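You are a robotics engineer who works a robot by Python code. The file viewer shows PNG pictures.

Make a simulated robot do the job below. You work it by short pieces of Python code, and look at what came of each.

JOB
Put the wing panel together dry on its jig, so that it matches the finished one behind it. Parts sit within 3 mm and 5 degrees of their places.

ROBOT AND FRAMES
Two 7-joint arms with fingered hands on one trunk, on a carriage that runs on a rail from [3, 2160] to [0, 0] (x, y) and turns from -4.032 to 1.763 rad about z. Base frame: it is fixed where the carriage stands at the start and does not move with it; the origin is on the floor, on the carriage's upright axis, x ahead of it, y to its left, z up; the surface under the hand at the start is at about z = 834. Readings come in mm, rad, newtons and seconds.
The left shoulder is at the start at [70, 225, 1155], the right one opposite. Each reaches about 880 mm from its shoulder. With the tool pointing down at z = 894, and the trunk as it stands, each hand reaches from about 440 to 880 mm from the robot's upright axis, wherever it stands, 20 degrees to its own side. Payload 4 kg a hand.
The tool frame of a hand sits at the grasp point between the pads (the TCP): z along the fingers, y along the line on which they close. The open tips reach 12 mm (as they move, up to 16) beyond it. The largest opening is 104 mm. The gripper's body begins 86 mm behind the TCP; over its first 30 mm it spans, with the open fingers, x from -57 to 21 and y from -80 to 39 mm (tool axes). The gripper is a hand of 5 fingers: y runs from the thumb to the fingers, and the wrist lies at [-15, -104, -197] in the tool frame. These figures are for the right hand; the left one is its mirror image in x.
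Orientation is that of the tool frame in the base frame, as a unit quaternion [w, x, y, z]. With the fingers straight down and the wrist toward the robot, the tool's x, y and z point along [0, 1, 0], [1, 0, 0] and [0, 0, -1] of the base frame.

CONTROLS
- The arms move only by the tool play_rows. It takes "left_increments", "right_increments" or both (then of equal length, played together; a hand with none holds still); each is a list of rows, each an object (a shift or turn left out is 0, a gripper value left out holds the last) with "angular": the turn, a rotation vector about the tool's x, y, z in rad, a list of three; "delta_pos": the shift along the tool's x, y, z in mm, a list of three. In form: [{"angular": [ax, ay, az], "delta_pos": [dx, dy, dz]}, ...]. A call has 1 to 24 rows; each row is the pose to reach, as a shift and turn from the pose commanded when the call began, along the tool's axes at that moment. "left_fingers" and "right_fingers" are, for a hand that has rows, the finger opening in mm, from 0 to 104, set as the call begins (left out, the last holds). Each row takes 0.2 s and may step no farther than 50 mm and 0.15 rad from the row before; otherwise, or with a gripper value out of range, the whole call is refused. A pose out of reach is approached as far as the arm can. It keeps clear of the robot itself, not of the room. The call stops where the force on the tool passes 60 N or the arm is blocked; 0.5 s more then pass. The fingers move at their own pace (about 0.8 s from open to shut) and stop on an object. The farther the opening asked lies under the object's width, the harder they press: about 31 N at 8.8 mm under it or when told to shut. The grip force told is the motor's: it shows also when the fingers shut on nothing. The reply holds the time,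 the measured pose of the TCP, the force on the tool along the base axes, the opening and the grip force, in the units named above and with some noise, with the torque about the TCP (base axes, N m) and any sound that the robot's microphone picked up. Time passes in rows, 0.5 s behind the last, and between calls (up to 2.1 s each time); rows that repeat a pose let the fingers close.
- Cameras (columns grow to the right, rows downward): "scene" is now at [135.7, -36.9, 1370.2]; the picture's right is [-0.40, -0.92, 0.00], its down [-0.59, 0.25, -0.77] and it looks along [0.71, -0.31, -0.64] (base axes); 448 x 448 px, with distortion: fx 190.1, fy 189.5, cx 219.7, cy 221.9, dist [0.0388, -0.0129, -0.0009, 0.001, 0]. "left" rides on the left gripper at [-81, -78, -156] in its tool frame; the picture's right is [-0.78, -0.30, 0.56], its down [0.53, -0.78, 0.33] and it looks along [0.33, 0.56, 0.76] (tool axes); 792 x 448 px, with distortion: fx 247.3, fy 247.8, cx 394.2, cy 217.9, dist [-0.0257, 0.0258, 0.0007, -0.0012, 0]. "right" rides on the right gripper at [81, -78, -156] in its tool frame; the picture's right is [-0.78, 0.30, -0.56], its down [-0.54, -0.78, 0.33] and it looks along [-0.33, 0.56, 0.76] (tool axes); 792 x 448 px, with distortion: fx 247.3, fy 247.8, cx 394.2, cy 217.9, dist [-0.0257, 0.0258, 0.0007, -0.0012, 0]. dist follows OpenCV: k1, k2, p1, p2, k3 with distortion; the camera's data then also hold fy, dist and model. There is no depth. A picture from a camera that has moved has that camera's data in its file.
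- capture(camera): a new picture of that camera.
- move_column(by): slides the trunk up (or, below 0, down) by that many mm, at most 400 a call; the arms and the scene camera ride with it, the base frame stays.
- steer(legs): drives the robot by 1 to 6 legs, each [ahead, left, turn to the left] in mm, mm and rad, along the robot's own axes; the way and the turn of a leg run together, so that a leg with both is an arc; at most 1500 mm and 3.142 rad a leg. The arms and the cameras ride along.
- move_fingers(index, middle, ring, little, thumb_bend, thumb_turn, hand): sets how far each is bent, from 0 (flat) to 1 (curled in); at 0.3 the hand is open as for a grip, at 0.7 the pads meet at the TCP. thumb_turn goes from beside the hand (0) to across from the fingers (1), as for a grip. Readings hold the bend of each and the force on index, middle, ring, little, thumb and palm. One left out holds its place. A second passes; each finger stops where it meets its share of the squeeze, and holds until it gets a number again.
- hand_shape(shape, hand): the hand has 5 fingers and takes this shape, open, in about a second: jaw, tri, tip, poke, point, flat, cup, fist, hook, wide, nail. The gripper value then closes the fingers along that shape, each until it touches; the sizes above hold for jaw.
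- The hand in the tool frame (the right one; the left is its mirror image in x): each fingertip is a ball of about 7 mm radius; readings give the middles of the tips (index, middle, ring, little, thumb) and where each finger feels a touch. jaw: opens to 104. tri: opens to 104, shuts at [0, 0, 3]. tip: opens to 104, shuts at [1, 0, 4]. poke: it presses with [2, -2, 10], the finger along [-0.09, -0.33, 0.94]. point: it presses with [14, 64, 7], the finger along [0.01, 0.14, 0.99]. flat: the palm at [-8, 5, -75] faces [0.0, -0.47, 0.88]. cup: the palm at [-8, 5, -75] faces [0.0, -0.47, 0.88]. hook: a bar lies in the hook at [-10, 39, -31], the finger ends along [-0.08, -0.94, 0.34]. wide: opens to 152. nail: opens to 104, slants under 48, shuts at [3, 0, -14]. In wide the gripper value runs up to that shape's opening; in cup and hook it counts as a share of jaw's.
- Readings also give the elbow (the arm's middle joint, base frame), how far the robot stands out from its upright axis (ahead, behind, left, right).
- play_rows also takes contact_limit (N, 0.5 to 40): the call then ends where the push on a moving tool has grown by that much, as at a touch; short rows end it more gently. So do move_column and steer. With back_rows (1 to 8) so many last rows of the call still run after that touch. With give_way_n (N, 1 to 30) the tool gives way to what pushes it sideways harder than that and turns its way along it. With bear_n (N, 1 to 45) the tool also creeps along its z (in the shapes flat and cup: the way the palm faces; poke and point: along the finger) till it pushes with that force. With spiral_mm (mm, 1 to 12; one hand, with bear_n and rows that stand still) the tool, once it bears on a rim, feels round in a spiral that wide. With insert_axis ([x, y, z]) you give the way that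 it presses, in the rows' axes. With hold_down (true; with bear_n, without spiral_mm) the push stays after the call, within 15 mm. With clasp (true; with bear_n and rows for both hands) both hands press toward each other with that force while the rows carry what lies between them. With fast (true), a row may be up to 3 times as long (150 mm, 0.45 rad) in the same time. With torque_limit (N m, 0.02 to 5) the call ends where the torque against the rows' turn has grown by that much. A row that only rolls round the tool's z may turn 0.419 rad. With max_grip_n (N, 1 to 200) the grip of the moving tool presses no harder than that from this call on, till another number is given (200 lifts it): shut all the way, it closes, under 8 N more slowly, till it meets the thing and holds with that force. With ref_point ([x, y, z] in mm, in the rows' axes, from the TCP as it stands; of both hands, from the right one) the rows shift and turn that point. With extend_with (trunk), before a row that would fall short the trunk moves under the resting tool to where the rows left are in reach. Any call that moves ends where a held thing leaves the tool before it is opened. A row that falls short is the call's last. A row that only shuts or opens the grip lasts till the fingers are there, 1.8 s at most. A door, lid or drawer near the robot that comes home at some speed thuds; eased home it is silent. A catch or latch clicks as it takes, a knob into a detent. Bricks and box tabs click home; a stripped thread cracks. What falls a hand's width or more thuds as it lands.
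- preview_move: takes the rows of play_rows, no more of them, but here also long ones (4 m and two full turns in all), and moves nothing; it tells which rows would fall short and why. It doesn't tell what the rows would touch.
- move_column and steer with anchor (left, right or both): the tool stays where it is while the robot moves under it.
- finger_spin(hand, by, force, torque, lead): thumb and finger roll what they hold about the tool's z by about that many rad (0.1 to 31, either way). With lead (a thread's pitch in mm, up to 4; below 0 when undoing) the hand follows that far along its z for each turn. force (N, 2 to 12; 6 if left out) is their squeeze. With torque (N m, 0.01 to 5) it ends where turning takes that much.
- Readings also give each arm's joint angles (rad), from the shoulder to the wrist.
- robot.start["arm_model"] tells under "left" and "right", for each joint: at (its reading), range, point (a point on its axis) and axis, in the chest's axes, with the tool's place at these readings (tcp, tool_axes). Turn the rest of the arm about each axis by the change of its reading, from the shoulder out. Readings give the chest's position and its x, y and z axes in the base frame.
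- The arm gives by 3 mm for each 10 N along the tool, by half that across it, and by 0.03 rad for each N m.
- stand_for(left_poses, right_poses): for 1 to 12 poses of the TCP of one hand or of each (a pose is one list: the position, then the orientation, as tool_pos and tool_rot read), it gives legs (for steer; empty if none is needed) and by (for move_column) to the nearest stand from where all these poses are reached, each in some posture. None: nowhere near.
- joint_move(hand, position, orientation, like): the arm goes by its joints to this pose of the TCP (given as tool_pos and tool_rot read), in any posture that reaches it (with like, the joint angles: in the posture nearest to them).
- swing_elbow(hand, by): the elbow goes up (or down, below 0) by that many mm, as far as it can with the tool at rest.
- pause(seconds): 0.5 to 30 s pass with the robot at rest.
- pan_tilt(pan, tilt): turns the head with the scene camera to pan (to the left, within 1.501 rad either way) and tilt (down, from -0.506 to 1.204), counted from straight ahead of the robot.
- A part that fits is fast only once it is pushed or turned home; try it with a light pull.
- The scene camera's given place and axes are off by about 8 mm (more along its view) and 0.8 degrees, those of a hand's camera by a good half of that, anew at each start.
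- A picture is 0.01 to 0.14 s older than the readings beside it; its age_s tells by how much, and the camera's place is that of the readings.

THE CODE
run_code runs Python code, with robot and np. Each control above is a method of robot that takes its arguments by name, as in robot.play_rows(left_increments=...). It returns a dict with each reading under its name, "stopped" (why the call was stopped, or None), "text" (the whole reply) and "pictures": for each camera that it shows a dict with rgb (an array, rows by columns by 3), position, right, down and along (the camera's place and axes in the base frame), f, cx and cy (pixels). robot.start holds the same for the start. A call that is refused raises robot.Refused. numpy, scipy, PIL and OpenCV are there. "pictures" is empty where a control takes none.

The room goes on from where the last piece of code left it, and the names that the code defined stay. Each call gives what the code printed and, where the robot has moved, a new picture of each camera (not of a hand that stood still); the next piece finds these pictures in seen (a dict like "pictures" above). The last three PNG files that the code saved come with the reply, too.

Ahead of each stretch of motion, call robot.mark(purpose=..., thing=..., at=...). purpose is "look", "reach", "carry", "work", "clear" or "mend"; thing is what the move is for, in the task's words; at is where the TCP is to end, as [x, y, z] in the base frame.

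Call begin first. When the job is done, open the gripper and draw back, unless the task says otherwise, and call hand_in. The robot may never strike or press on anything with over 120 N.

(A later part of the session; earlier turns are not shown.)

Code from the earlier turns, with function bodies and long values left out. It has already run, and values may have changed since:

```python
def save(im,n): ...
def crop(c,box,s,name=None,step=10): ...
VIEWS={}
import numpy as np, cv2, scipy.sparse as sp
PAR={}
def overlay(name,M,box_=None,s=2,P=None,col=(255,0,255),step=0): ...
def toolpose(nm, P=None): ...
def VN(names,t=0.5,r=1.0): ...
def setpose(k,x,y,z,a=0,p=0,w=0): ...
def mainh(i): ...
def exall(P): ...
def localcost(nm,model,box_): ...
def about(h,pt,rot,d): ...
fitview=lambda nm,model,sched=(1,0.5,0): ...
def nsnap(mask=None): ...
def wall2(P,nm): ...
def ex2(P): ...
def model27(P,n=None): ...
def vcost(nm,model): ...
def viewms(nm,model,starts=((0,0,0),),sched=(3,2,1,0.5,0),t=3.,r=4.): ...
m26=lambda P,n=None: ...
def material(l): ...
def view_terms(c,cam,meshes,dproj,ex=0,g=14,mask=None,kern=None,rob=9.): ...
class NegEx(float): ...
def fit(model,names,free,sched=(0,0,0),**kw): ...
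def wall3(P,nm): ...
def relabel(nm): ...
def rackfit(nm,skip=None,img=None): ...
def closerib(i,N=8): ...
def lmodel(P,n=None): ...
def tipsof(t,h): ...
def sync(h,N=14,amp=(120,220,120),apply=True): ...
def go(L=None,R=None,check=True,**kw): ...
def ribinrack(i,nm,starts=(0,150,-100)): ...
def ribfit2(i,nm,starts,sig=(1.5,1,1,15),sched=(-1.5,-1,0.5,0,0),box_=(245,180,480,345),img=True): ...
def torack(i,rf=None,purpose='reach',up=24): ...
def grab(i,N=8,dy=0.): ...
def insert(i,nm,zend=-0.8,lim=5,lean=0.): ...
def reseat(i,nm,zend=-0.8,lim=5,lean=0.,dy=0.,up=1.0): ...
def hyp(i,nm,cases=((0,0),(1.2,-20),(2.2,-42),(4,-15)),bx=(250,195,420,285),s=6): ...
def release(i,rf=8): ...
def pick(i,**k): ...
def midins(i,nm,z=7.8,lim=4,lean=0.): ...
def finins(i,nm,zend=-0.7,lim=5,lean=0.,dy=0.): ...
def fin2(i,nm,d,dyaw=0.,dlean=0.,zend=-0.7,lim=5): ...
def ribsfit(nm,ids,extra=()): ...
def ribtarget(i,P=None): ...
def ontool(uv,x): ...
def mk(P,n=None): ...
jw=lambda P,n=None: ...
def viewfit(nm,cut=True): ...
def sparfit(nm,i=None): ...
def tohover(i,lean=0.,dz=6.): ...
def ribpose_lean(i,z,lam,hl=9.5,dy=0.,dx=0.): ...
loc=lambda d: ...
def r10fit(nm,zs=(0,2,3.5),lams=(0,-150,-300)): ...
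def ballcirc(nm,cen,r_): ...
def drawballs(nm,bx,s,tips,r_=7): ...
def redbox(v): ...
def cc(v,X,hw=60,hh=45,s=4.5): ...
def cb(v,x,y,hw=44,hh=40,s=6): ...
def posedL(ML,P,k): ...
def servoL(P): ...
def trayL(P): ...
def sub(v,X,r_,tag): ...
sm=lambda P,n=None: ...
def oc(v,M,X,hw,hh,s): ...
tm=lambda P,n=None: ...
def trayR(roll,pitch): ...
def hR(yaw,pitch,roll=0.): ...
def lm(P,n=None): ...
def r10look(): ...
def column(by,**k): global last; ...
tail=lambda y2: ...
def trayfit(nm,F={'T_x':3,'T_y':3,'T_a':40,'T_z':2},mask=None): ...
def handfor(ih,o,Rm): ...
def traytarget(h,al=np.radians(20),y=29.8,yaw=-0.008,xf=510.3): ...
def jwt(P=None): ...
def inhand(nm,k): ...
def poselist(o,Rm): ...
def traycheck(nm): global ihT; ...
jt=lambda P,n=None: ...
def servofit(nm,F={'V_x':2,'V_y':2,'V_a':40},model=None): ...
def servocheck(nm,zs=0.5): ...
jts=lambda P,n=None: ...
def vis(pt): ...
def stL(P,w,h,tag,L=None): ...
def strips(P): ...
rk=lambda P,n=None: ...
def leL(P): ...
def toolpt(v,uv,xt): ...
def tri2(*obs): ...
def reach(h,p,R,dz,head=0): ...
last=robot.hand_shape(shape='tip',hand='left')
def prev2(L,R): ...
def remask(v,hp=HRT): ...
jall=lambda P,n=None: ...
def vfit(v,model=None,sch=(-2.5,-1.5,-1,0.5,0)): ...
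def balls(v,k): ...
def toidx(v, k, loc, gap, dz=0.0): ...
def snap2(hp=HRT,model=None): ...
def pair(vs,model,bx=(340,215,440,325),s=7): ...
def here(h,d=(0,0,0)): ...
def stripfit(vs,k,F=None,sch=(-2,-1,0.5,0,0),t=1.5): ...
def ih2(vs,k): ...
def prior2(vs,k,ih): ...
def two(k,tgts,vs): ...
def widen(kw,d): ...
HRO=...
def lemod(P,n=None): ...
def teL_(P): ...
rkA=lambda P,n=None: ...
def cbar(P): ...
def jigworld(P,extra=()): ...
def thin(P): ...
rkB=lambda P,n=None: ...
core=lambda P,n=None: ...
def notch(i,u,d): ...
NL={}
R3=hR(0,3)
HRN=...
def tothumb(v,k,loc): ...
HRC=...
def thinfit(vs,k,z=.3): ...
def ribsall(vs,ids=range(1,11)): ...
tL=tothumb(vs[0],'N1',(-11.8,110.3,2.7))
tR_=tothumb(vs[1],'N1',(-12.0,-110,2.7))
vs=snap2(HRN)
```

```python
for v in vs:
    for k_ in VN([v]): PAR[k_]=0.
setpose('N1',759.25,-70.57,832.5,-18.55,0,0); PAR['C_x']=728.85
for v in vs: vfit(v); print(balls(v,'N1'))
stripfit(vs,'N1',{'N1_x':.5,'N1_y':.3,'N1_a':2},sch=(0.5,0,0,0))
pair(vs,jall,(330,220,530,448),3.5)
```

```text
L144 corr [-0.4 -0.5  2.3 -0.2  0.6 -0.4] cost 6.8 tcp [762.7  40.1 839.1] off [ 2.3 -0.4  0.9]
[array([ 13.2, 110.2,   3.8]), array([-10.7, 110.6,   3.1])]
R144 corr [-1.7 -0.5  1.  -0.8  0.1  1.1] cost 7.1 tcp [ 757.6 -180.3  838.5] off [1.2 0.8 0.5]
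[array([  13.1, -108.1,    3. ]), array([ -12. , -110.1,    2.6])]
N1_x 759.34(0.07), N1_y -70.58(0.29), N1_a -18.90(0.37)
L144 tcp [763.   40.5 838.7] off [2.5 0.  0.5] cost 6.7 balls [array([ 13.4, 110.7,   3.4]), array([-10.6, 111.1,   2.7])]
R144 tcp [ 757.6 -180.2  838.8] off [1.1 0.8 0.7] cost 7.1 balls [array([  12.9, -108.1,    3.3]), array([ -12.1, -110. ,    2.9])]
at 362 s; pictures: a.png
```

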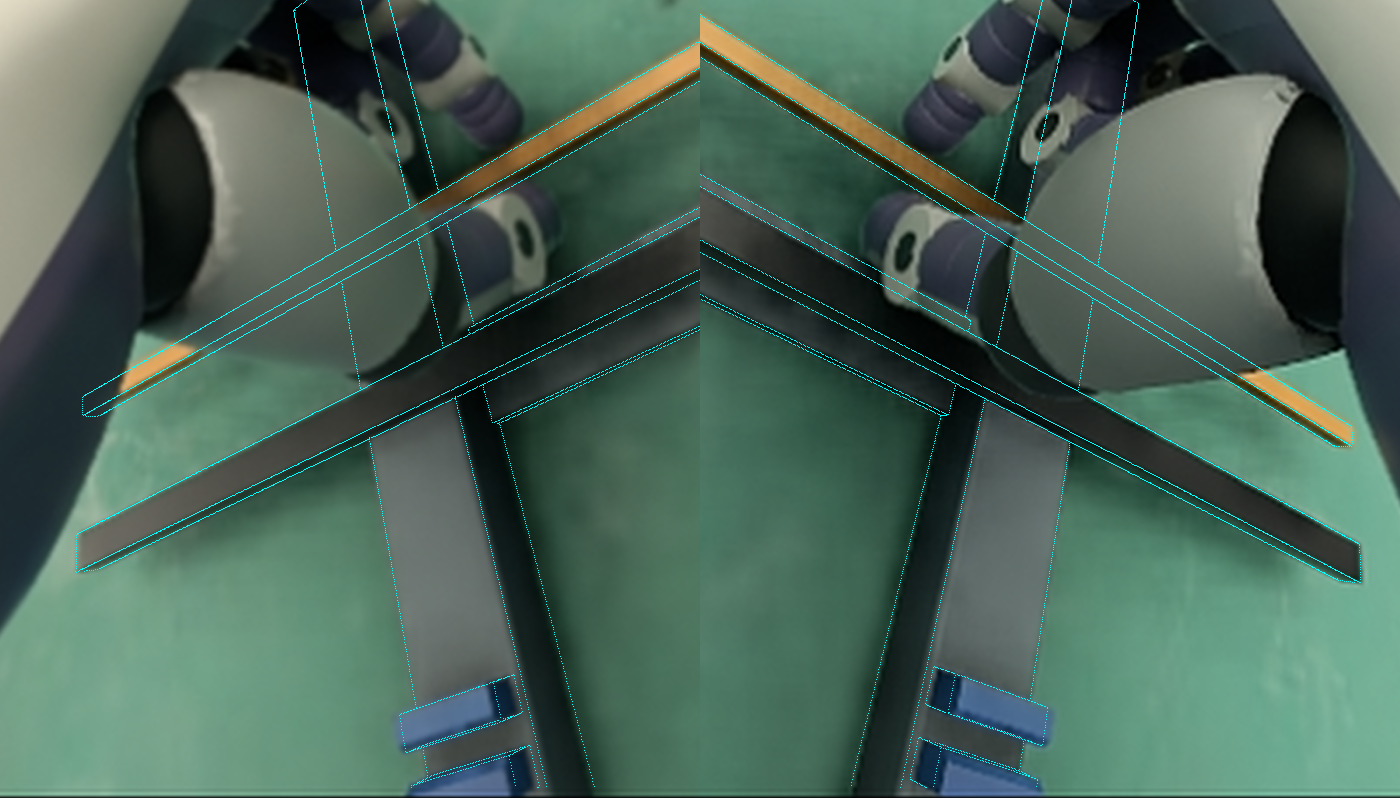

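```python
gripY=[toolpose(v)[0][1]-PAR['N1_y'] for v in vs]; z0=[toolpose(v)[0][2] for v in vs]; print(gripY)
r=go(L=[here('left')],R=[here('right')],lf=0,rf=0,n=1,max_grip_n=4.5)
robot.mark(purpose='carry',thing='front stringer',at=[416,-181,856])
r=go(L=[here('left',(0,0,22))],R=[here('right',(0,0,22))],step=10)
print(last['left_fingertips'][0],last['left_fingertips'][4],last['right_fingertips'][0],last['right_fingertips'][4])
vs=snap2(HRC); setpose('N1',760.2,-70.6,854.5,-22,0,0)
stripfit(vs,'N1',{'N1_x':2,'N1_z':.3,'N1_a':8,'N1_p':1.5},sch=(-2,-1,0.5,0,0))
dz_=[toolpose(v)[0][2]-z for v,z in zip(vs,z0)]; PAR['N1_z']=832.5+np.mean(dz_); PAR['N1_p']=(dz_[0]-dz_[1])/0.22; print(dz_)
stripfit(vs,'N1',{'N1_x':2,'N1_z':.3,'N1_a':8,'N1_p':1.5,'N1_w':40,'N1_y':1},sch=(0.5,0,0))
print([toolpose(v)[0][1]-g_ for v,g_ in zip(vs,gripY)])
pair(vs,jall,(330,220,530,380),3.5)
```

```text
[np.float64(111.12194700004837), np.float64(-109.6147852918174)]
t 363.5 stopped: None
  left [760.9  40.6 837.9] err [ 0.4  0.1 -0.3] F [0.0, -0.39, 0.15] T [0.01, -0.02, -0.01] gap 0.0 grip 4.5
  right [ 756.1 -178.9  838.6] err [-0.3  2.1  0.5] F [-0.09, -0.35, 0.54] T [-0.02, 0.01, -0.01] gap 0.0 grip 4.5
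   left_touch : [[-1.2, 1.5, 4.2], None, None, None, [0.6, -2.8, 3.8]]
   right_touch : [[0.9, 3.1, 3.6], None, None, None, [-0.4, -2.2, 4.1]]
sync left 14 dp [ 0.62  0.19 -0.05] drot [-0.1 -0.3  1.2] rms [0.42 0.52 0.42]
sync right 14 dp [ 0.1   0.28 -0.17] drot [ 0.1 -0.   0.2] rms [0.35 0.36 0.43]
t 364.5 stopped: None
  left [762.   41.  860.8] err [0.9 0.3 0.7] F [0.8, -0.9, -0.2] T [-0.01, 0.01, 0.01] gap 0.0 grip 4.2
  right [ 755.3 -182.4  859. ] err [-1.2 -1.7 -0.9] F [0.2, -0.5, 0.1] T [0.02, 0.01, 0.0] gap 0.0 grip 4.3
   left_touch : [[-0.9, 0.6, 4.4], None, None, None, [-0.2, -3.8, 3.9]]
   right_touch : [[1.4, 2.9, 3.7], None, None, None, [0.7, -1.9, 3.4]]
sync left 14 dp [-0.51 -0.06  0.1 ] drot [ 0.1 -1.4 -0.7] rms [0.81 0.61 0.45]
sync right 14 dp [-0.04 -0.14  0.39] drot [-0.5  0.9 -0.3] rms [0.4  0.34 0.43]
[-1.2, 5.1, 4.4] [0.7, -9.3, 2.7] [1.2, 8.3, 5.4] [-0.1, -7.5, 3.0]
L145 cam-tcp [761.5  38.9 859.4] -cmd [ 0.9 -1.7 -0.9] rot [2.5 0.1 3.9] -read [-0.5 -2.1 -1.4]
R145 cam-tcp [ 756.4 -181.4  858.1] -cmd [-0.  -0.5 -2.2] rot [ 0.7 -0.8  1.8] -read [ 1.1  1.  -0.9]
N1_x 760.03(0.16), N1_z 854.29(0.28), N1_a -21.37(0.85), N1_p 0.63(1.41)
L145 tcp [762.6  38.9 860.8] off [ 2.1 -1.7  0.6] cost 6.9 balls [array([  5.6, 108.5,   2.3]), array([ -8.9, 110. ,   3.3])]
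R145 tcp [ 757.4 -180.9  859.5] off [ 0.9  0.  -0.8] cost 7.4 balls [array([   8.3, -108.9,    0.3]), array([  -7.6, -110.5,    1.9])]
[np.float64(22.13173420634041), np.float64(20.712580255487637)]
N1_x 760.15(0.17), N1_z 853.84(0.28), N1_a -18.52(0.85), N1_p 6.12(1.39), N1_w 12.45(10.78), N1_y -70.99(0.77)
L145 tcp [762.7  39.1 860.6] off [ 2.1 -1.5  0.4] cost 6.9 balls [array([  5.8, 109.1,   2.1]), array([ -8.7, 110.7,   2.8])]
R145 tcp [ 757.5 -181.2  859.3] off [ 1.  -0.3 -0.9] cost 7.6 balls [array([   7.9, -108.8,    1.3]), array([  -8. , -110.4,    2.7])]
[np.float64(-72.00336292287938), np.float64(-71.56250931128012)]
at 365 s; pictures: scene, right, left, a.png
```

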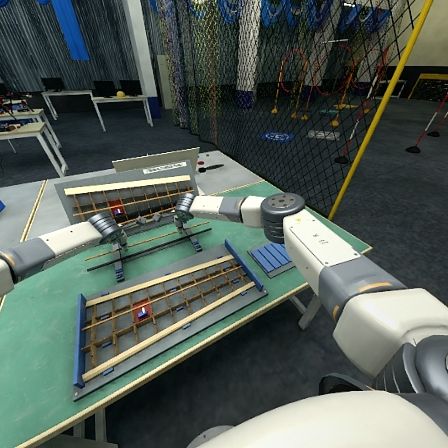

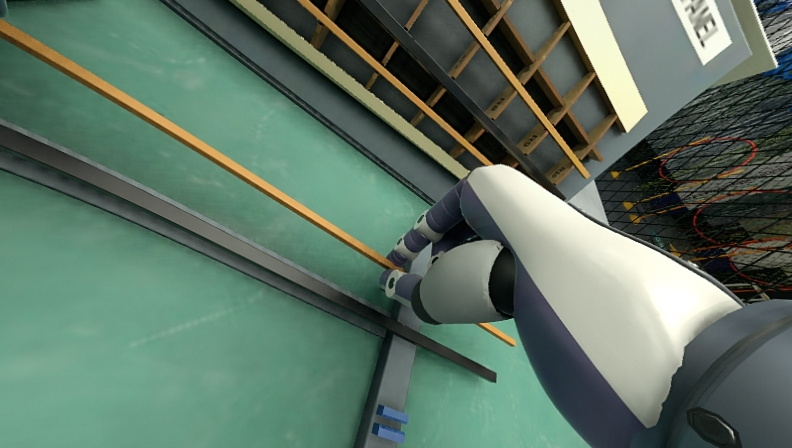

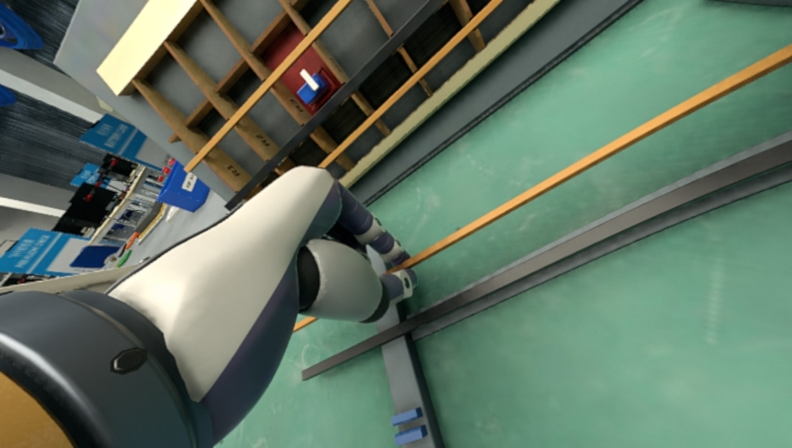

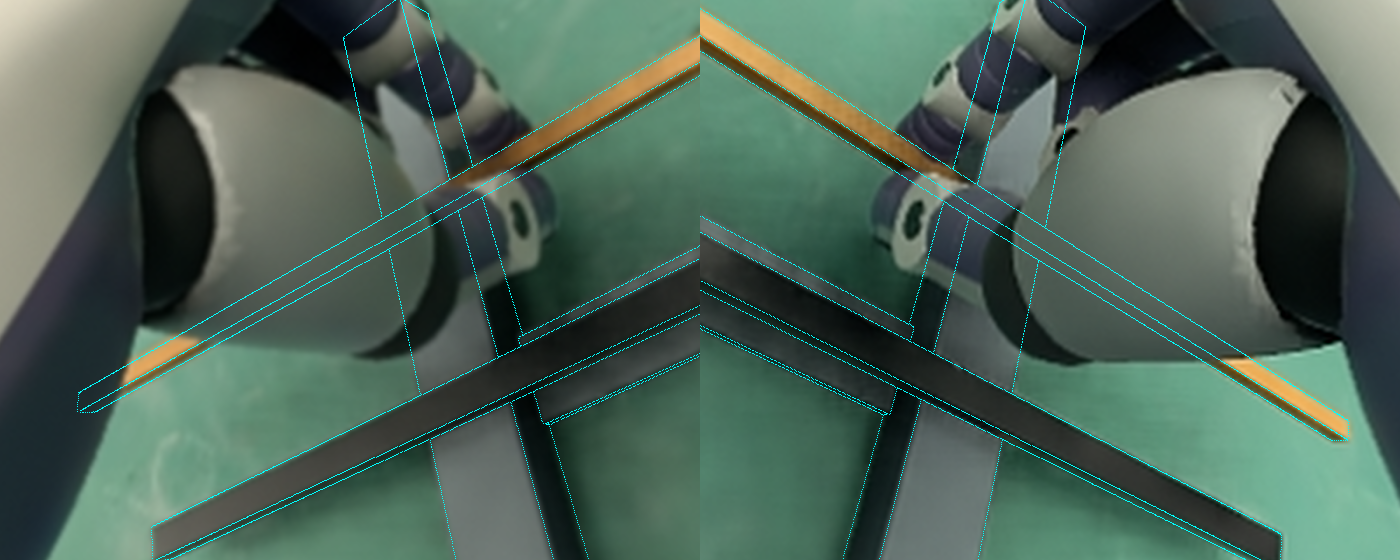

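```python
PAR['N1_y']=-71.4; gripY=[toolpose(v)[0][1]-PAR['N1_y'] for v in vs]
ihS=ih2(vs,'N1'); n_=NL['N1']
r=go(**two('N1',[(738,-71,884,-16,6,10),(437,-70.7,887,20,19,0),(n_[0]+0.3,-70.7,877.5,n_[3],n_[4],0)],vs),step=38,rad=20)
vs=snap2(HRC); thinfit(vs,'N1'); print(last['left_joint angles'],last['right_joint angles'])
bx=(465,305,535,395)
save(np.hstack([overlay(vs[1],jall(PAR),bx,10,col=(255,0,255)),crop(VIEWS[vs[1]],bx,10)]),'a.png')
```

```text
t 367.6 stopped: None
  left [409.5  41.1 885.8] err [-0.6 -0.2  0.3] F [0.5, 0.5, 0.0] T [-0.03, -0.01, -0.02] gap 0.0 grip 3.9
  right [ 414.3 -179.8  882.5] err [-0.7  0.5  0.1] F [-0.1, -0.4, 0.5] T [-0.02, 0.01, -0.01] gap 0.0 grip 4.3
   left_touch : [[-0.5, 0.8, 3.8], None, None, None, [-0.4, -4.3, 3.9]]
   right_touch : [[1.2, 3.7, 4.0], None, None, None, [0.0, -1.9, 4.3]]
sync left 14 dp [ 0.16 -0.04  0.58] drot [-0.7 -0.4 -0. ] rms [0.76 0.55 0.45]
sync right 14 dp [ 0.03 -0.22 -0.55] drot [-0.2 -0.4  0.2] rms [0.38 0.3  0.48]
L146 cam-tcp [410.9  41.4 884.7] -cmd [ 0.6  0.2 -1.3] rot [-3.9  3.1 -3.1] -read [ 1.4  0.3 -1.1]
R146 cam-tcp [ 415.3 -179.2  880.7] -cmd [ 0.2  1.3 -1.1] rot [ 3.6 -2.6 -2. ] -read [ 1.   0.6 -1.8]
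prior [413.2 -69.2 876.5  25.4  18.3   0.2]
N1_x 413.63(0.16), N1_z 876.59(0.26), N1_a 29.38(0.75), N1_p 18.10(1.25), N1_w 22.96(9.38)
L146 tcp [410.3  40.9 885.8] off [ 0.1 -0.3 -0.2] cost 6.9 balls [array([  5.3, 109.1,   3.3]), array([ -9.2, 110.8,   3.7])]
R146 tcp [ 416.1 -180.   881.1] off [ 1.1  0.5 -0.7] cost 10.0 balls [array([   7.8, -109.5,    1.9]), array([  -8.1, -111. ,    2.9])]
prior [413.4 -69.9 877.3  31.5  21.4  -0.7]
N1_x 413.25(0.16), N1_z 877.22(0.26), N1_a 31.28(0.75), N1_p 21.55(1.24), N1_w 30.89(9.70)
L146 tcp [410.3  40.9 885.8] off [ 0.1 -0.3 -0.2] cost 7.0 balls [array([  5.9, 109.7,   2.4]), array([ -8.6, 111.5,   2.6])]
R146 tcp [ 416.2 -180.1  881.1] off [ 1.1  0.4 -0.8] cost 9.9 balls [array([   8.1, -108.9,    1.6]), array([  -7.9, -110.3,    2.5])]
y from grips [-69.58 -70.33]
dx,dz to notch line at s=225,0,-225: [array([-2.7, 25.5]), array([-0.7, 25.2]), array([ 1.2, 25. ])]
[1.557, 0.485, -1.988, 2.375, -2.508, 1.66, -1.023] [1.443, 0.934, -1.894, 2.412, -2.677, 1.286, -1.538]
at 368 s; pictures: scene, right, left, a.png
```

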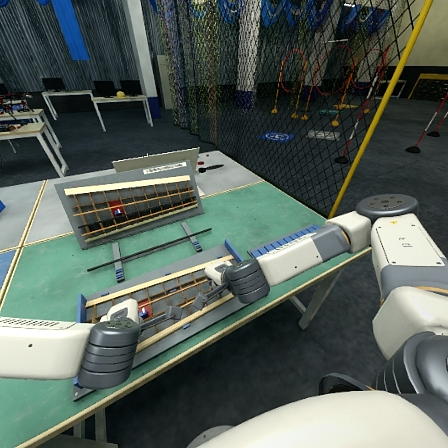

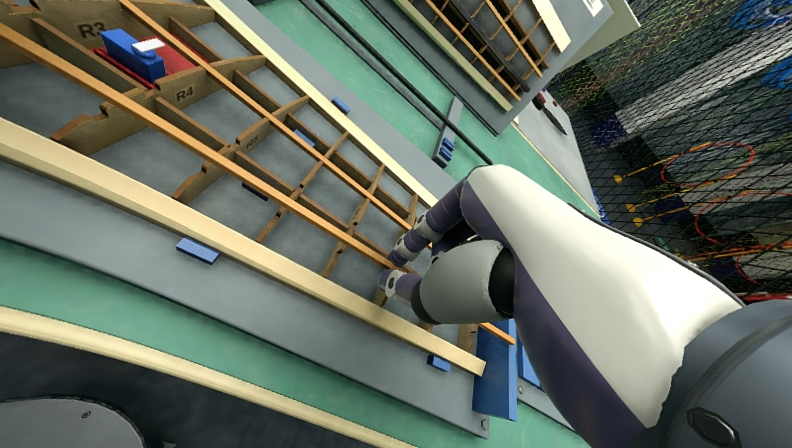

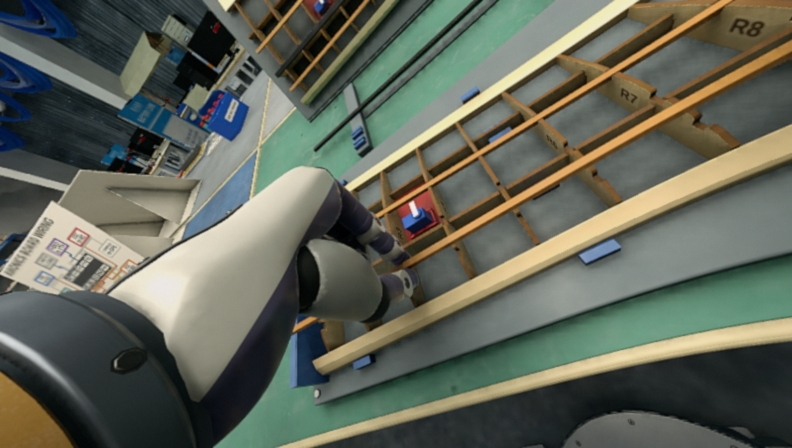

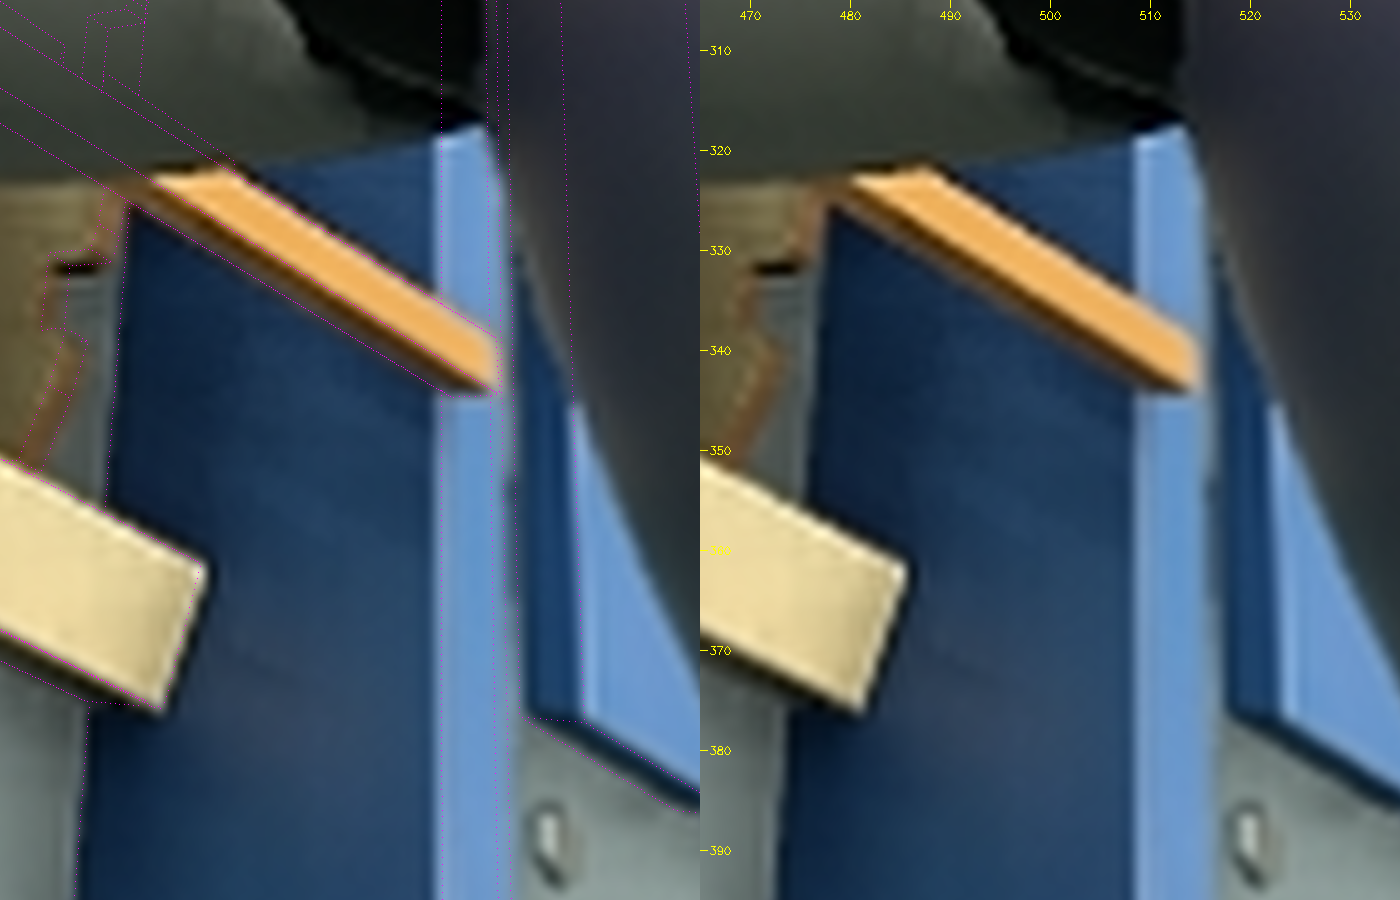

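```python
kw=two('N1',[(n_[0],-70.7,876,n_[3],n_[4],10),(n_[0],-70.7,n_[2]+6.8,n_[3],n_[4],10)],vs)
r=go(**kw,step=5,rad=1,contact_limit=3)
vs=snap2(HRC); thinfit(vs,'N1')
```

```text
t 369.2 stopped: None
  left [411.1  39.3 868. ] err [-0.7 -1.2  0.5] F [0.0, 0.5, -0.5] T [0.0, 0.03, 0.03] gap 0.0 grip 4.5
  right [ 414.9 -180.4  862.4] err [ 0.2  0.9 -1.1] F [-0.2, 0.1, -0.4] T [-0.02, 0.02, -0.02] gap 0.0 grip 4.4
   left_touch : [[-0.6, 1.2, 3.9], None, None, None, [-0.1, -4.1, 3.9]]
   right_touch : [[1.1, 3.6, 4.0], None, None, None, [-0.2, -2.4, 4.2]]
sync left 14 dp [ 0.04  0.01 -0.12] drot [-0.2 -1.8  0.6] rms [0.89 0.64 0.46]
sync right 14 dp [ 0.02  0.04 -0.08] drot [ 0.2 -0.2 -0.2] rms [0.34 0.34 0.48]
L147 cam-tcp [411.6  41.  867.2] -cmd [-0.2  0.4 -0.2] rot [-0.6  4.9 -1.6] -read [ 0.5  1.7 -0.8]
R147 cam-tcp [ 417.  -180.8  862.9] -cmd [ 2.3  0.4 -0.6] rot [ 3.7  0.8 -0.8] -read [ 2.1 -0.4  0.5]
prior [414.6 -70.2 858.9  29.7  19.7 -19.4]
N1_x 414.62(0.17), N1_z 858.68(0.26), N1_a 25.09(0.76), N1_p 20.58(1.20), N1_w 14.53(10.21)
L147 tcp [412.   39.5 867.5] off [ 0.2 -1.   0.2] cost 7.4 balls [array([  5.6, 108.7,   2.7]), array([ -8.9, 110.5,   3. ])]
R147 tcp [ 416.9 -180.9  862.3] off [ 2.2  0.3 -1.1] cost 9.6 balls [array([   8.2, -109.4,    1.3]), array([  -7.7, -110.8,    2.2])]
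prior [414.8 -71.  858.8  27.7  23.9 -19.8]
N1_x 414.62(0.18), N1_z 858.64(0.27), N1_a 27.14(0.82), N1_p 24.02(1.30), N1_w 23.48(10.42)
L147 tcp [412.   39.5 867.5] off [ 0.2 -1.   0.1] cost 7.4 balls [array([  5.8, 109.4,   2.4]), array([ -8.7, 111.3,   2.5])]
R147 tcp [ 416.9 -180.9  862.3] off [ 2.2  0.3 -1.1] cost 9.5 balls [array([   8. , -108.7,    1.8]), array([  -8. , -110. ,    2.5])]
y from grips [-70.97 -71.19]
dx,dz to notch line at s=225,0,-225: [array([-0.4,  7.5]), array([0.7, 6.7]), array([1.7, 5.8])]
at 369 s; pictures: scene, right, left
```

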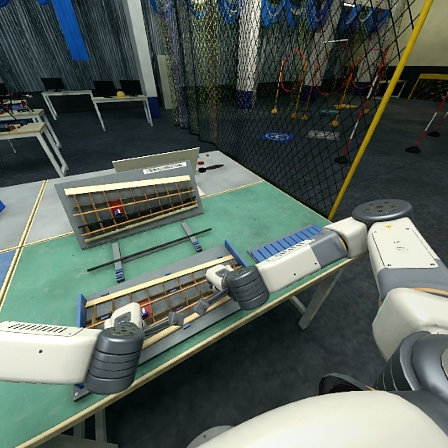

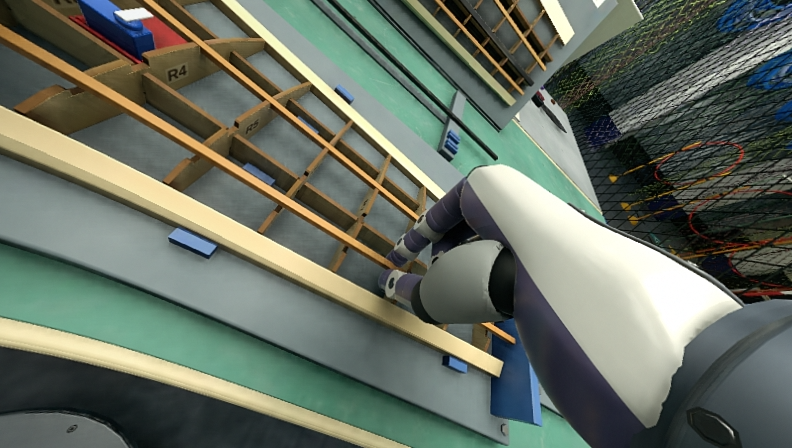

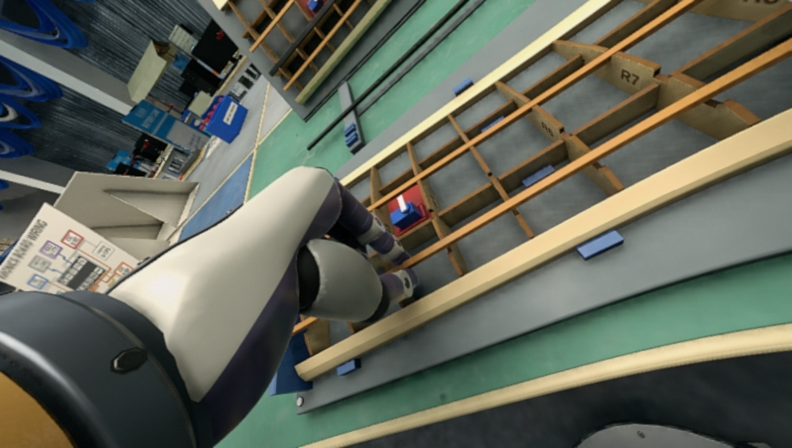

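```python
kw=two('N1',[(n_[0]-0.2,-70.8,n_[2]+6.0,n_[3]-0.5,n_[4],15),(n_[0]-0.2,-70.8,n_[2]+1.6,n_[3]-0.5,n_[4],15)],vs)
r=go(**kw,step=1.6,rad=0.5,contact_limit=2.5)
vs=snap2(HRC); thinfit(vs,'N1')
save(np.vstack([overlay(vs[0],jall(PAR),(280,140,680,380),3,col=(255,0,255)),overlay(vs[1],jall(PAR),(130,140,530,380),3,col=(255,0,255))]),'a.png')
```

```text
t 370.7 stopped: None
  left [410.9  42.1 862. ] err [-0.6  1.3  0.1] F [0.2, -0.7, -0.5] T [-0.03, -0.01, -0.04] gap 0.0 grip 4.8
  right [ 414.3 -181.2  858.7] err [ 1.  -0.3 -0.1] F [-0.9, 0.9, 0.0] T [-0.01, 0.01, -0.02] gap 0.0 grip 4.4
   left_touch : [[-1.2, 0.5, 4.1], None, None, None, [0.0, -2.7, 4.5]]
   right_touch : [[0.5, 3.1, 4.3], None, None, None, [0.0, -1.2, 4.3]]
sync left 14 dp [-0.02 -0.04  0.12] drot [ 0.   1.5 -1.1] rms [0.86 0.59 0.41]
sync right 14 dp [ 0.17 -0.01  0.04] drot [-0.3 -0.3  0.6] rms [0.37 0.31 0.43]
L148 cam-tcp [410.9  39.5 861.9] -cmd [-0.6 -1.3 -0.1] rot [-2.8  4.1  5.1] -read [-0.  -2.6 -0.1]
R148 cam-tcp [ 415.8 -180.   857. ] -cmd [ 2.4  0.9 -1.8] rot [ 1.4 -1.1 -3.1] -read [ 1.5  1.2 -1.7]
prior [413.7 -70.5 853.3  27.9  22.3 -28.7]
N1_x 413.94(0.18), N1_z 853.38(0.27), N1_a 24.59(0.85), N1_p 22.06(1.33), N1_w 0.60(9.98)
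L148 tcp [411.5  39.6 862.1] off [ 0.  -1.2  0.1] cost 7.3 balls [array([  5.8, 109.1,   2.4]), array([ -8.8, 110.9,   2.7])]
R148 tcp [ 415.6 -181.1  857.7] off [ 2.2 -0.2 -1.1] cost 9.3 balls [array([   7.7, -109.4,    2.1]), array([  -8.2, -110.6,    3. ])]
prior [413.9 -71.1 853.7  24.2  19.9 -29. ]
N1_x 413.77(0.17), N1_z 853.66(0.25), N1_a 23.53(0.77), N1_p 20.28(1.20), N1_w 1.39(10.17)
L148 tcp [411.5  39.6 862. ] off [ 0.1 -1.2 -0. ] cost 7.3 balls [array([  5.8, 109.6,   2.2]), array([ -8.7, 111.4,   2.5])]
R148 tcp [ 415.6 -181.2  857.7] off [ 2.2 -0.2 -1.1] cost 9.1 balls [array([   8. , -108.8,    1.7]), array([  -7.9, -110.1,    2.6])]
y from grips [-70.9  -71.41]
dx,dz to notch line at s=225,0,-225: [array([-0.4,  1.7]), array([-0.2,  1.7]), array([-0. ,  1.7])]
at 371 s; pictures: scene, right, left, a.png
```

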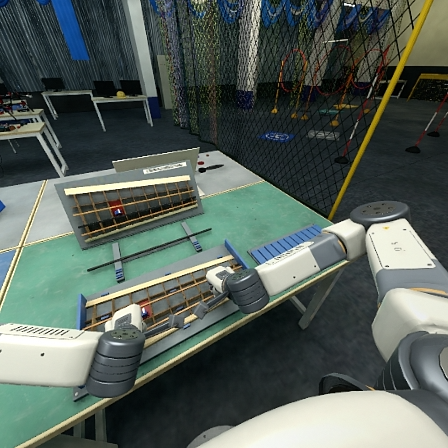

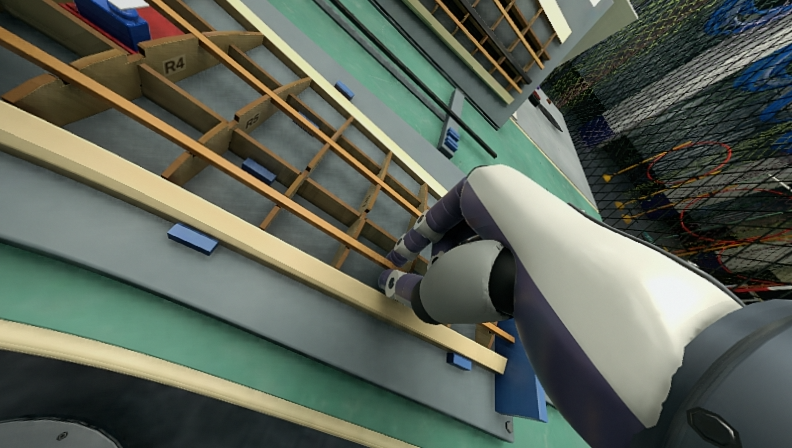

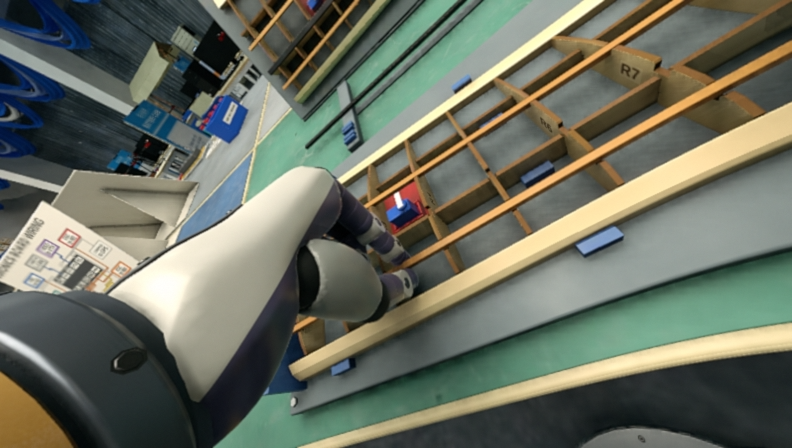

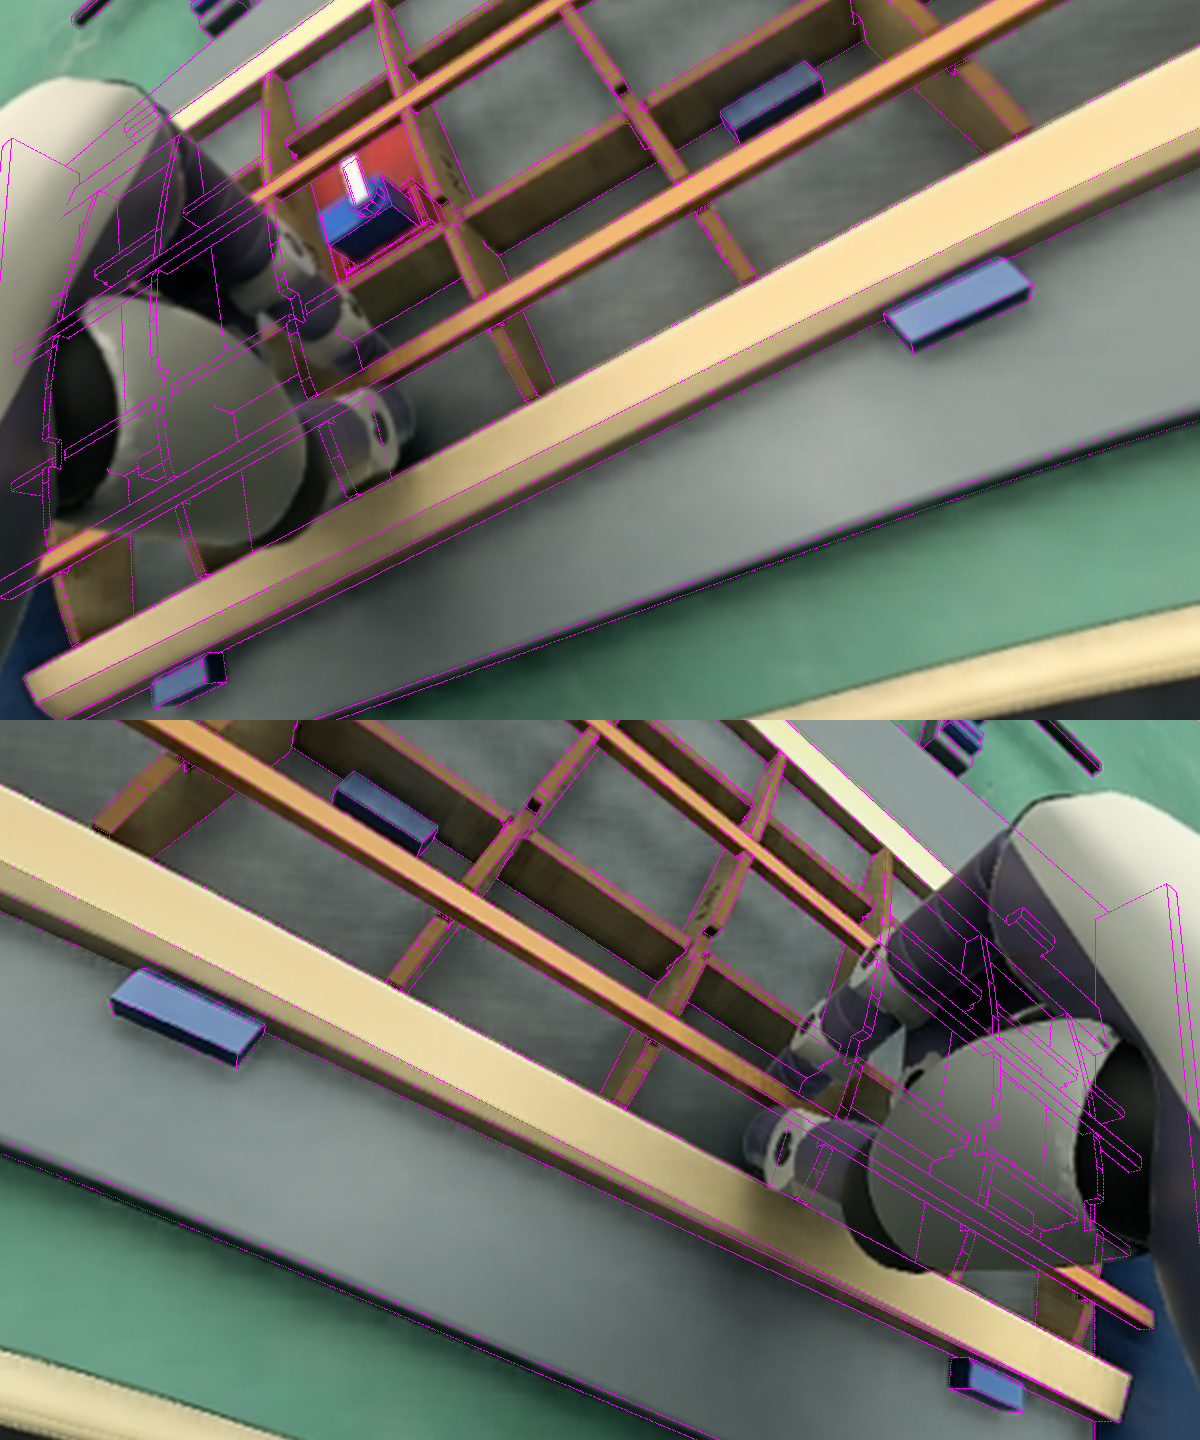

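```python
robot.mark(purpose='clear',thing='front stringer',at=[420,-181,892])
r=go(L=[here('left')],R=[here('right',(0.4,0,0.3))],lf=11,rf=8,n=3)
print(last['left_fingertips'][0],last['left_fingertips'][4],last['right_fingertips'][0],last['right_fingertips'][4],last['left_grip_force'],last['right_grip_force'])
assert last['left_grip_force']<1 and last['right_grip_force']<1
r=go(L=[here('left',(0,0,15)),here('left',(6,3,30))],R=[here('right',(0,0,15)),here('right',(6,0,34))],step=13,rad=8)
vs=snap2(HRN); setpose('N1',*n_)
stripfit(vs,'N1',{'N1_x':1,'N1_a':3,'N1_y':1,'LE_x':1,'LE_a':2,'LE_y':1},sch=(1,0.5,0,0,0)); print(np.round(n_,1))
ribsall(vs)
save(np.vstack([overlay(vs[0],jall(PAR),(290,140,690,420),3,col=(255,0,255)),overlay(vs[1],jall(PAR),(110,140,510,420),3,col=(255,0,255))]),'a.png')
```

```text
t 372.5 stopped: None
  left [411.   42.2 861.9] err [-0.4  1.4 -0.1] F [0.7, 0.3, -0.7] T [0.01, 0.01, -0.01] gap 12.6 grip 0.0
  right [ 414.6 -181.3  859. ] err [ 0.8 -0.4 -0.1] F [1.7, -0.5, 0.9] T [-0.03, -0.05, 0.02] gap 7.8 grip 0.0
   right_touch : [None, None, None, None, [3.9, -19.2, 7.4]]
sync left 14 dp [-0.18 -0.02  0.25] drot [-0.1  2.1  1.3] rms [0.35 0.33 0.63]
sync right 14 dp [ 0.24 -0.18 -0.13] drot [ 0.7 -2.1 -0.2] rms [0.38 0.52 0.47]
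[-1.1, 13.2, 4.1] [0.3, -13.5, 3.6] [-0.5, 11.6, 4.4] [0.1, -11.9, 3.2] 0.0 0.0
t 373.6 stopped: None
  left [416.2  43.8 893.4] err [-1.1  0.   1.1] F [0.8, 0.0, 0.3] T [0.01, 0.03, -0.03] gap 12.6 grip 0.1
  right [ 420.1 -180.3  894. ] err [0.  0.8 1. ] F [0.9, 0.6, 0.4] T [0.0, 0.01, -0.02] gap 11.1 grip 0.0
sync left 14 dp [ 0.09 -0.13 -0.02] drot [-0.3  0.2 -1.1] rms [0.37 0.38 0.65]
sync right 14 dp [-0.24  0.3  -0.02] drot [0.2 2.6 0.1] rms [0.42 0.52 0.64]
L149 cam-tcp [418.1  41.7 891.8] -cmd [ 0.7 -1.9 -0.4] rot [-1.9  0.9  4.9] -read [ 1.9 -2.1 -1.6]
R149 cam-tcp [ 420.8 -178.5  893.7] -cmd [1.  2.3 0.8] rot [ 2.5 -3.1 -4.6] -read [ 0.7  1.8 -0.3]
N1_x 413.25(0.03), N1_a 24.08(0.28), N1_y -70.45(0.55), LE_x 382.43(0.03), LE_a 39.41(0.23), LE_y -71.23(0.28)
L149 tcp [417.1  42.7 891.8] off [-0.3 -1.  -0.4] cost 7.1 balls [array([ 20.1, 112.7,  34.7]), array([ -6.5, 113.9,  32.7])]
R149 tcp [ 420.9 -180.   893.2] off [1.1 0.8 0.2] cost 10.4 balls [array([  16.5, -108.2,   40.9]), array([  -6.5, -108.8,   39.1])]
[414.  -70.7 852.   22.7  20.3   0. ]
1 [441.6, 154.5, -6.2, -0.3] sd p 42
2 [441.6, 104.2, -6.1, -3.9] sd p 48
3 [441.4, 54.8, 1.8, -15.0] sd p 17
4 [441.3, 4.7, -5.5, -14.2] sd p 10
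5 [441.0, -45.3, -6.2, -9.8] sd p 13
6 [440.7, -95.2, -6.7, -1.8] sd p 15
7 [440.7, -144.9, -8.4, 6.7] sd p 16
8 [440.9, -194.8, -7.7, 11.4] sd p 25
9 [441.0, -245.1, -4.0, 6.3] sd p 50
10 [440.7, -294.4, -3.0, 6.4] sd p 49
at 374 s; pictures: scene, right, left, a.png
```

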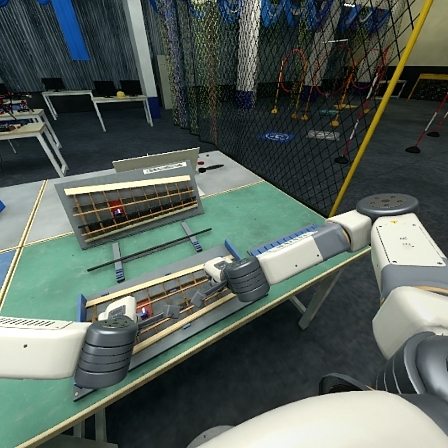

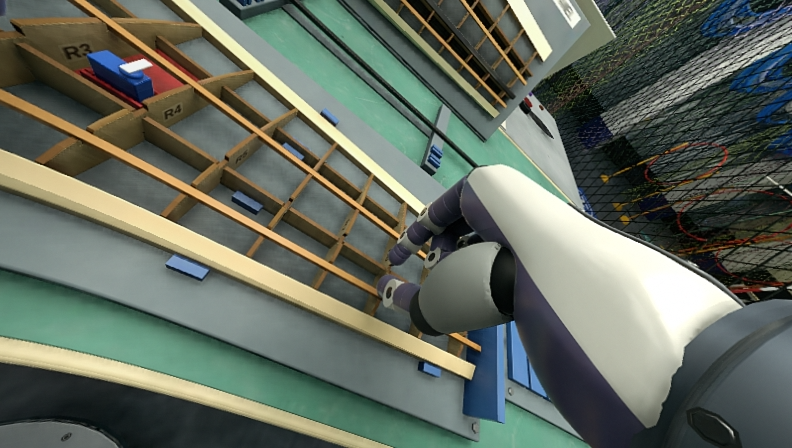

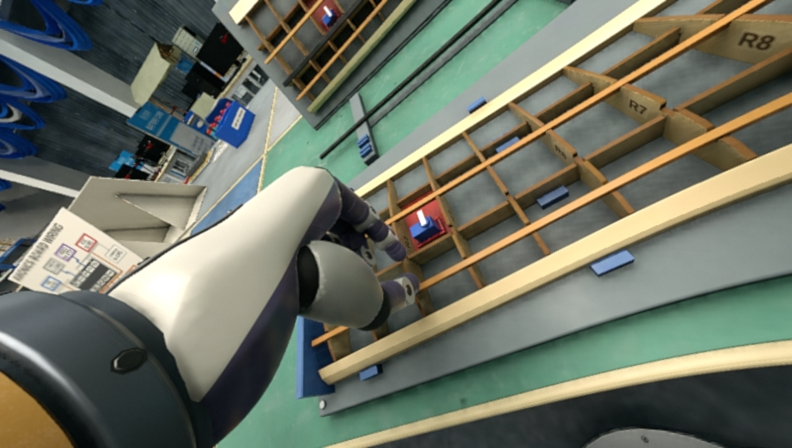

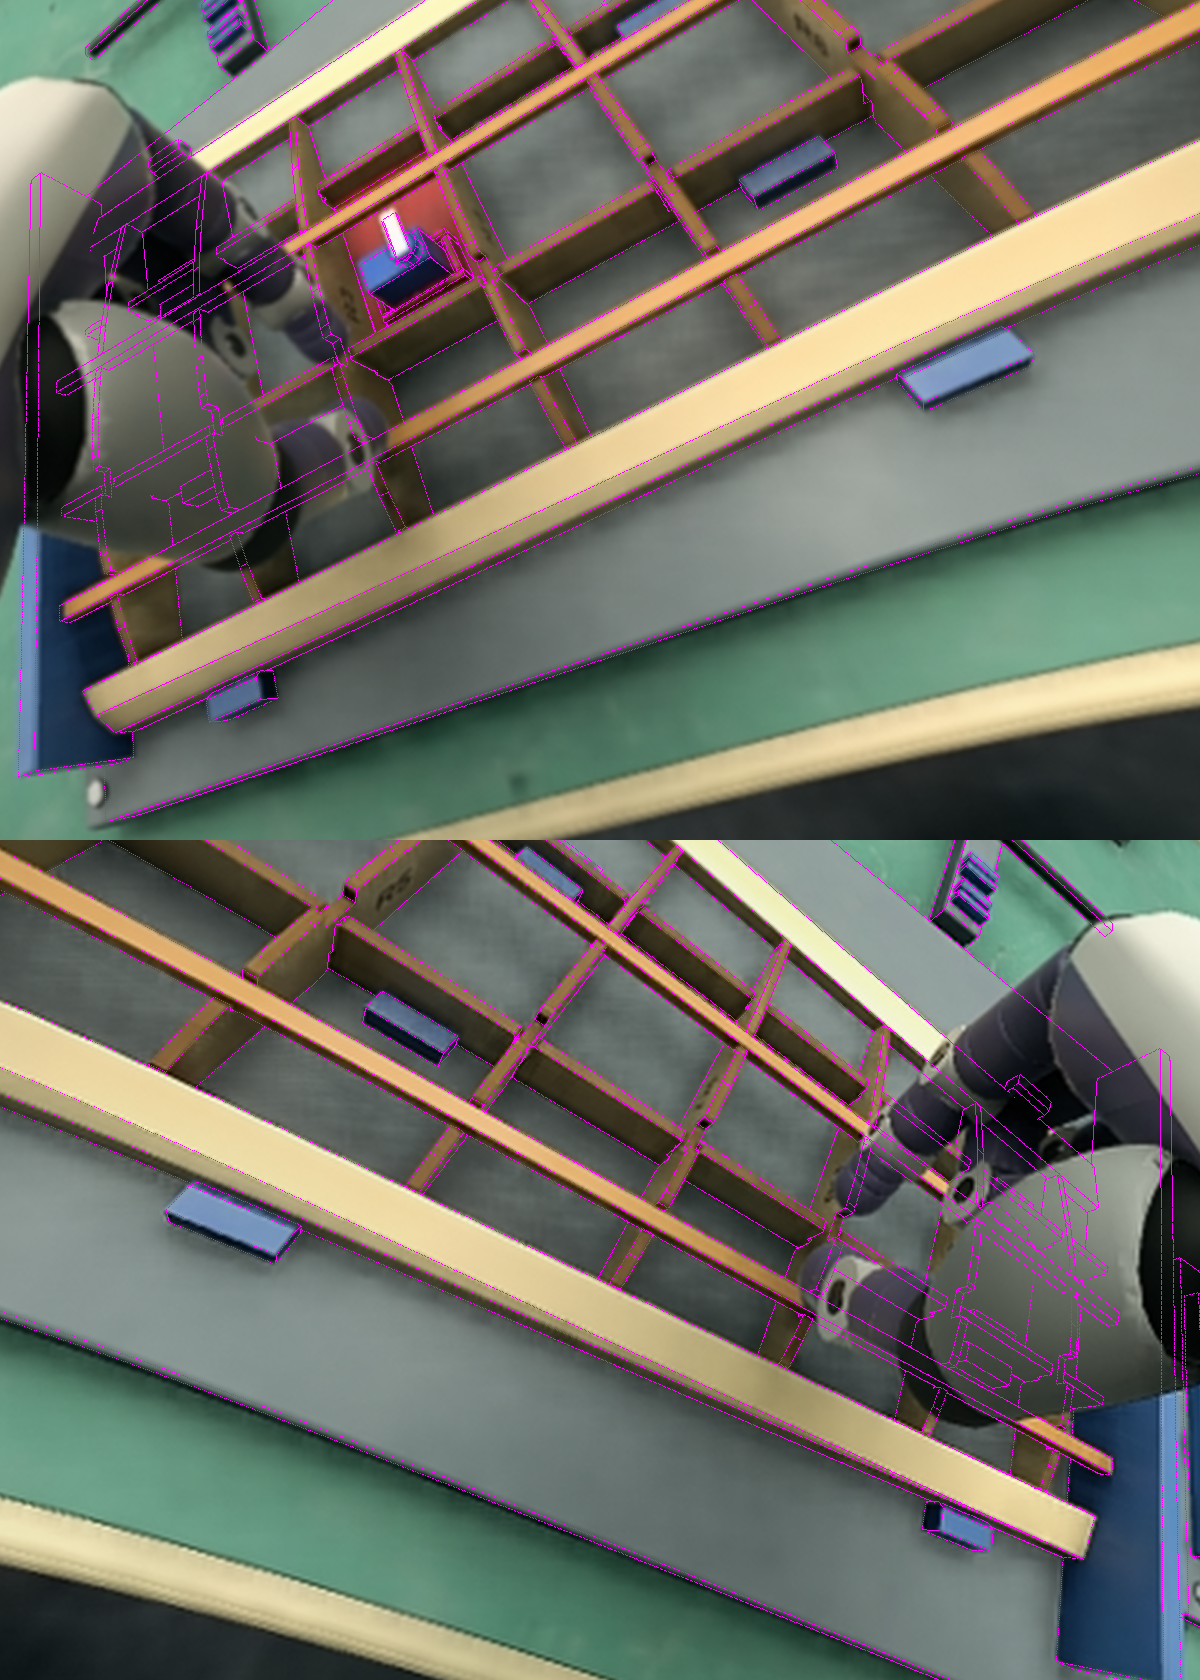

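```python
robot.mark(purpose='reach',thing='spar cap',at=[728,-181,839])
n_=NL['C']
prev2([((730,119,862),R3),((730,119,836),R3),((710,119,890),R3),((441,119,890),R3),((441,119,862),R3)],[((728,-181,862),R3),((728,-181,836),R3),((710,-181,885),R3),((441,-181,885),R3),((441,-181,855),R3)])
r=go(L=[((690,110,895),R3),((729.5,120,860),R3)],R=[((690,-181,895),R3),((727,-181,860),R3)],lf=15,rf=15,step=42,rad=30)
vs=snap2(HRO); stripfit(vs,'C',{'C_x':.5,'C_a':2,'C_y':.5})
print(last['left_fingertips'][0],last['left_fingertips'][4],last['right_fingertips'][0],last['right_fingertips'][4])
pair(vs,jall,(300,200,530,420),3)
```

```text
every row is in reach
t 376.3 stopped: None
  left [728.4 121.2 860.9] err [-1.1  1.2  0.9] F [0.5, 0.0, 0.5] T [-0.02, 0.04, -0.02] gap 15.5 grip 0.1
  right [ 726.8 -181.   861.5] err [-0.2  0.   1.5] F [0.4, -0.2, 0.1] T [0.0, 0.0, 0.03] gap 16.4 grip 0.0
sync left 14 dp [ 0.27  0.27 -0.15] drot [ 0.9 -1.  -0.5] rms [0.32 0.49 0.6 ]
sync right 14 dp [ 0.22 -0.05  0.55] drot [-1.  -0.5  0.1] rms [0.59 0.46 0.63]
L150 cam-tcp [728.6 120.8 860.4] -cmd [-1.2  0.5  0.6] rot [3.2 0.7 2.1] -read [ 0.2 -0.4 -0.5]
R150 cam-tcp [ 727.7 -179.1  859.4] -cmd [ 0.5  2.  -1.2] rot [ 1.   1.  -2.1] -read [ 0.9  1.9 -2.1]
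C_x 728.83(0.05), C_a -6.98(0.52), C_y -70.41(0.35)
L150 tcp [729.1 119.8 862. ] off [-0.7 -0.5  2.2] cost 8.2 balls [array([ 12.4, 189.1,  26.2]), array([-16.4, 189.7,  26. ])]
R150 tcp [ 728.3 -179.3  861.2] off [1.1 1.8 0.6] cost 8.3 balls [array([  14. , -108.1,   25.3]), array([ -13.7, -109.3,   25.6])]
[-1.2, 13.3, 4.0] [-0.4, -15.5, 2.7] [0.7, 13.6, 4.1] [-0.3, -14.1, 2.3]
at 376 s; pictures: scene, right, left, a.png
```

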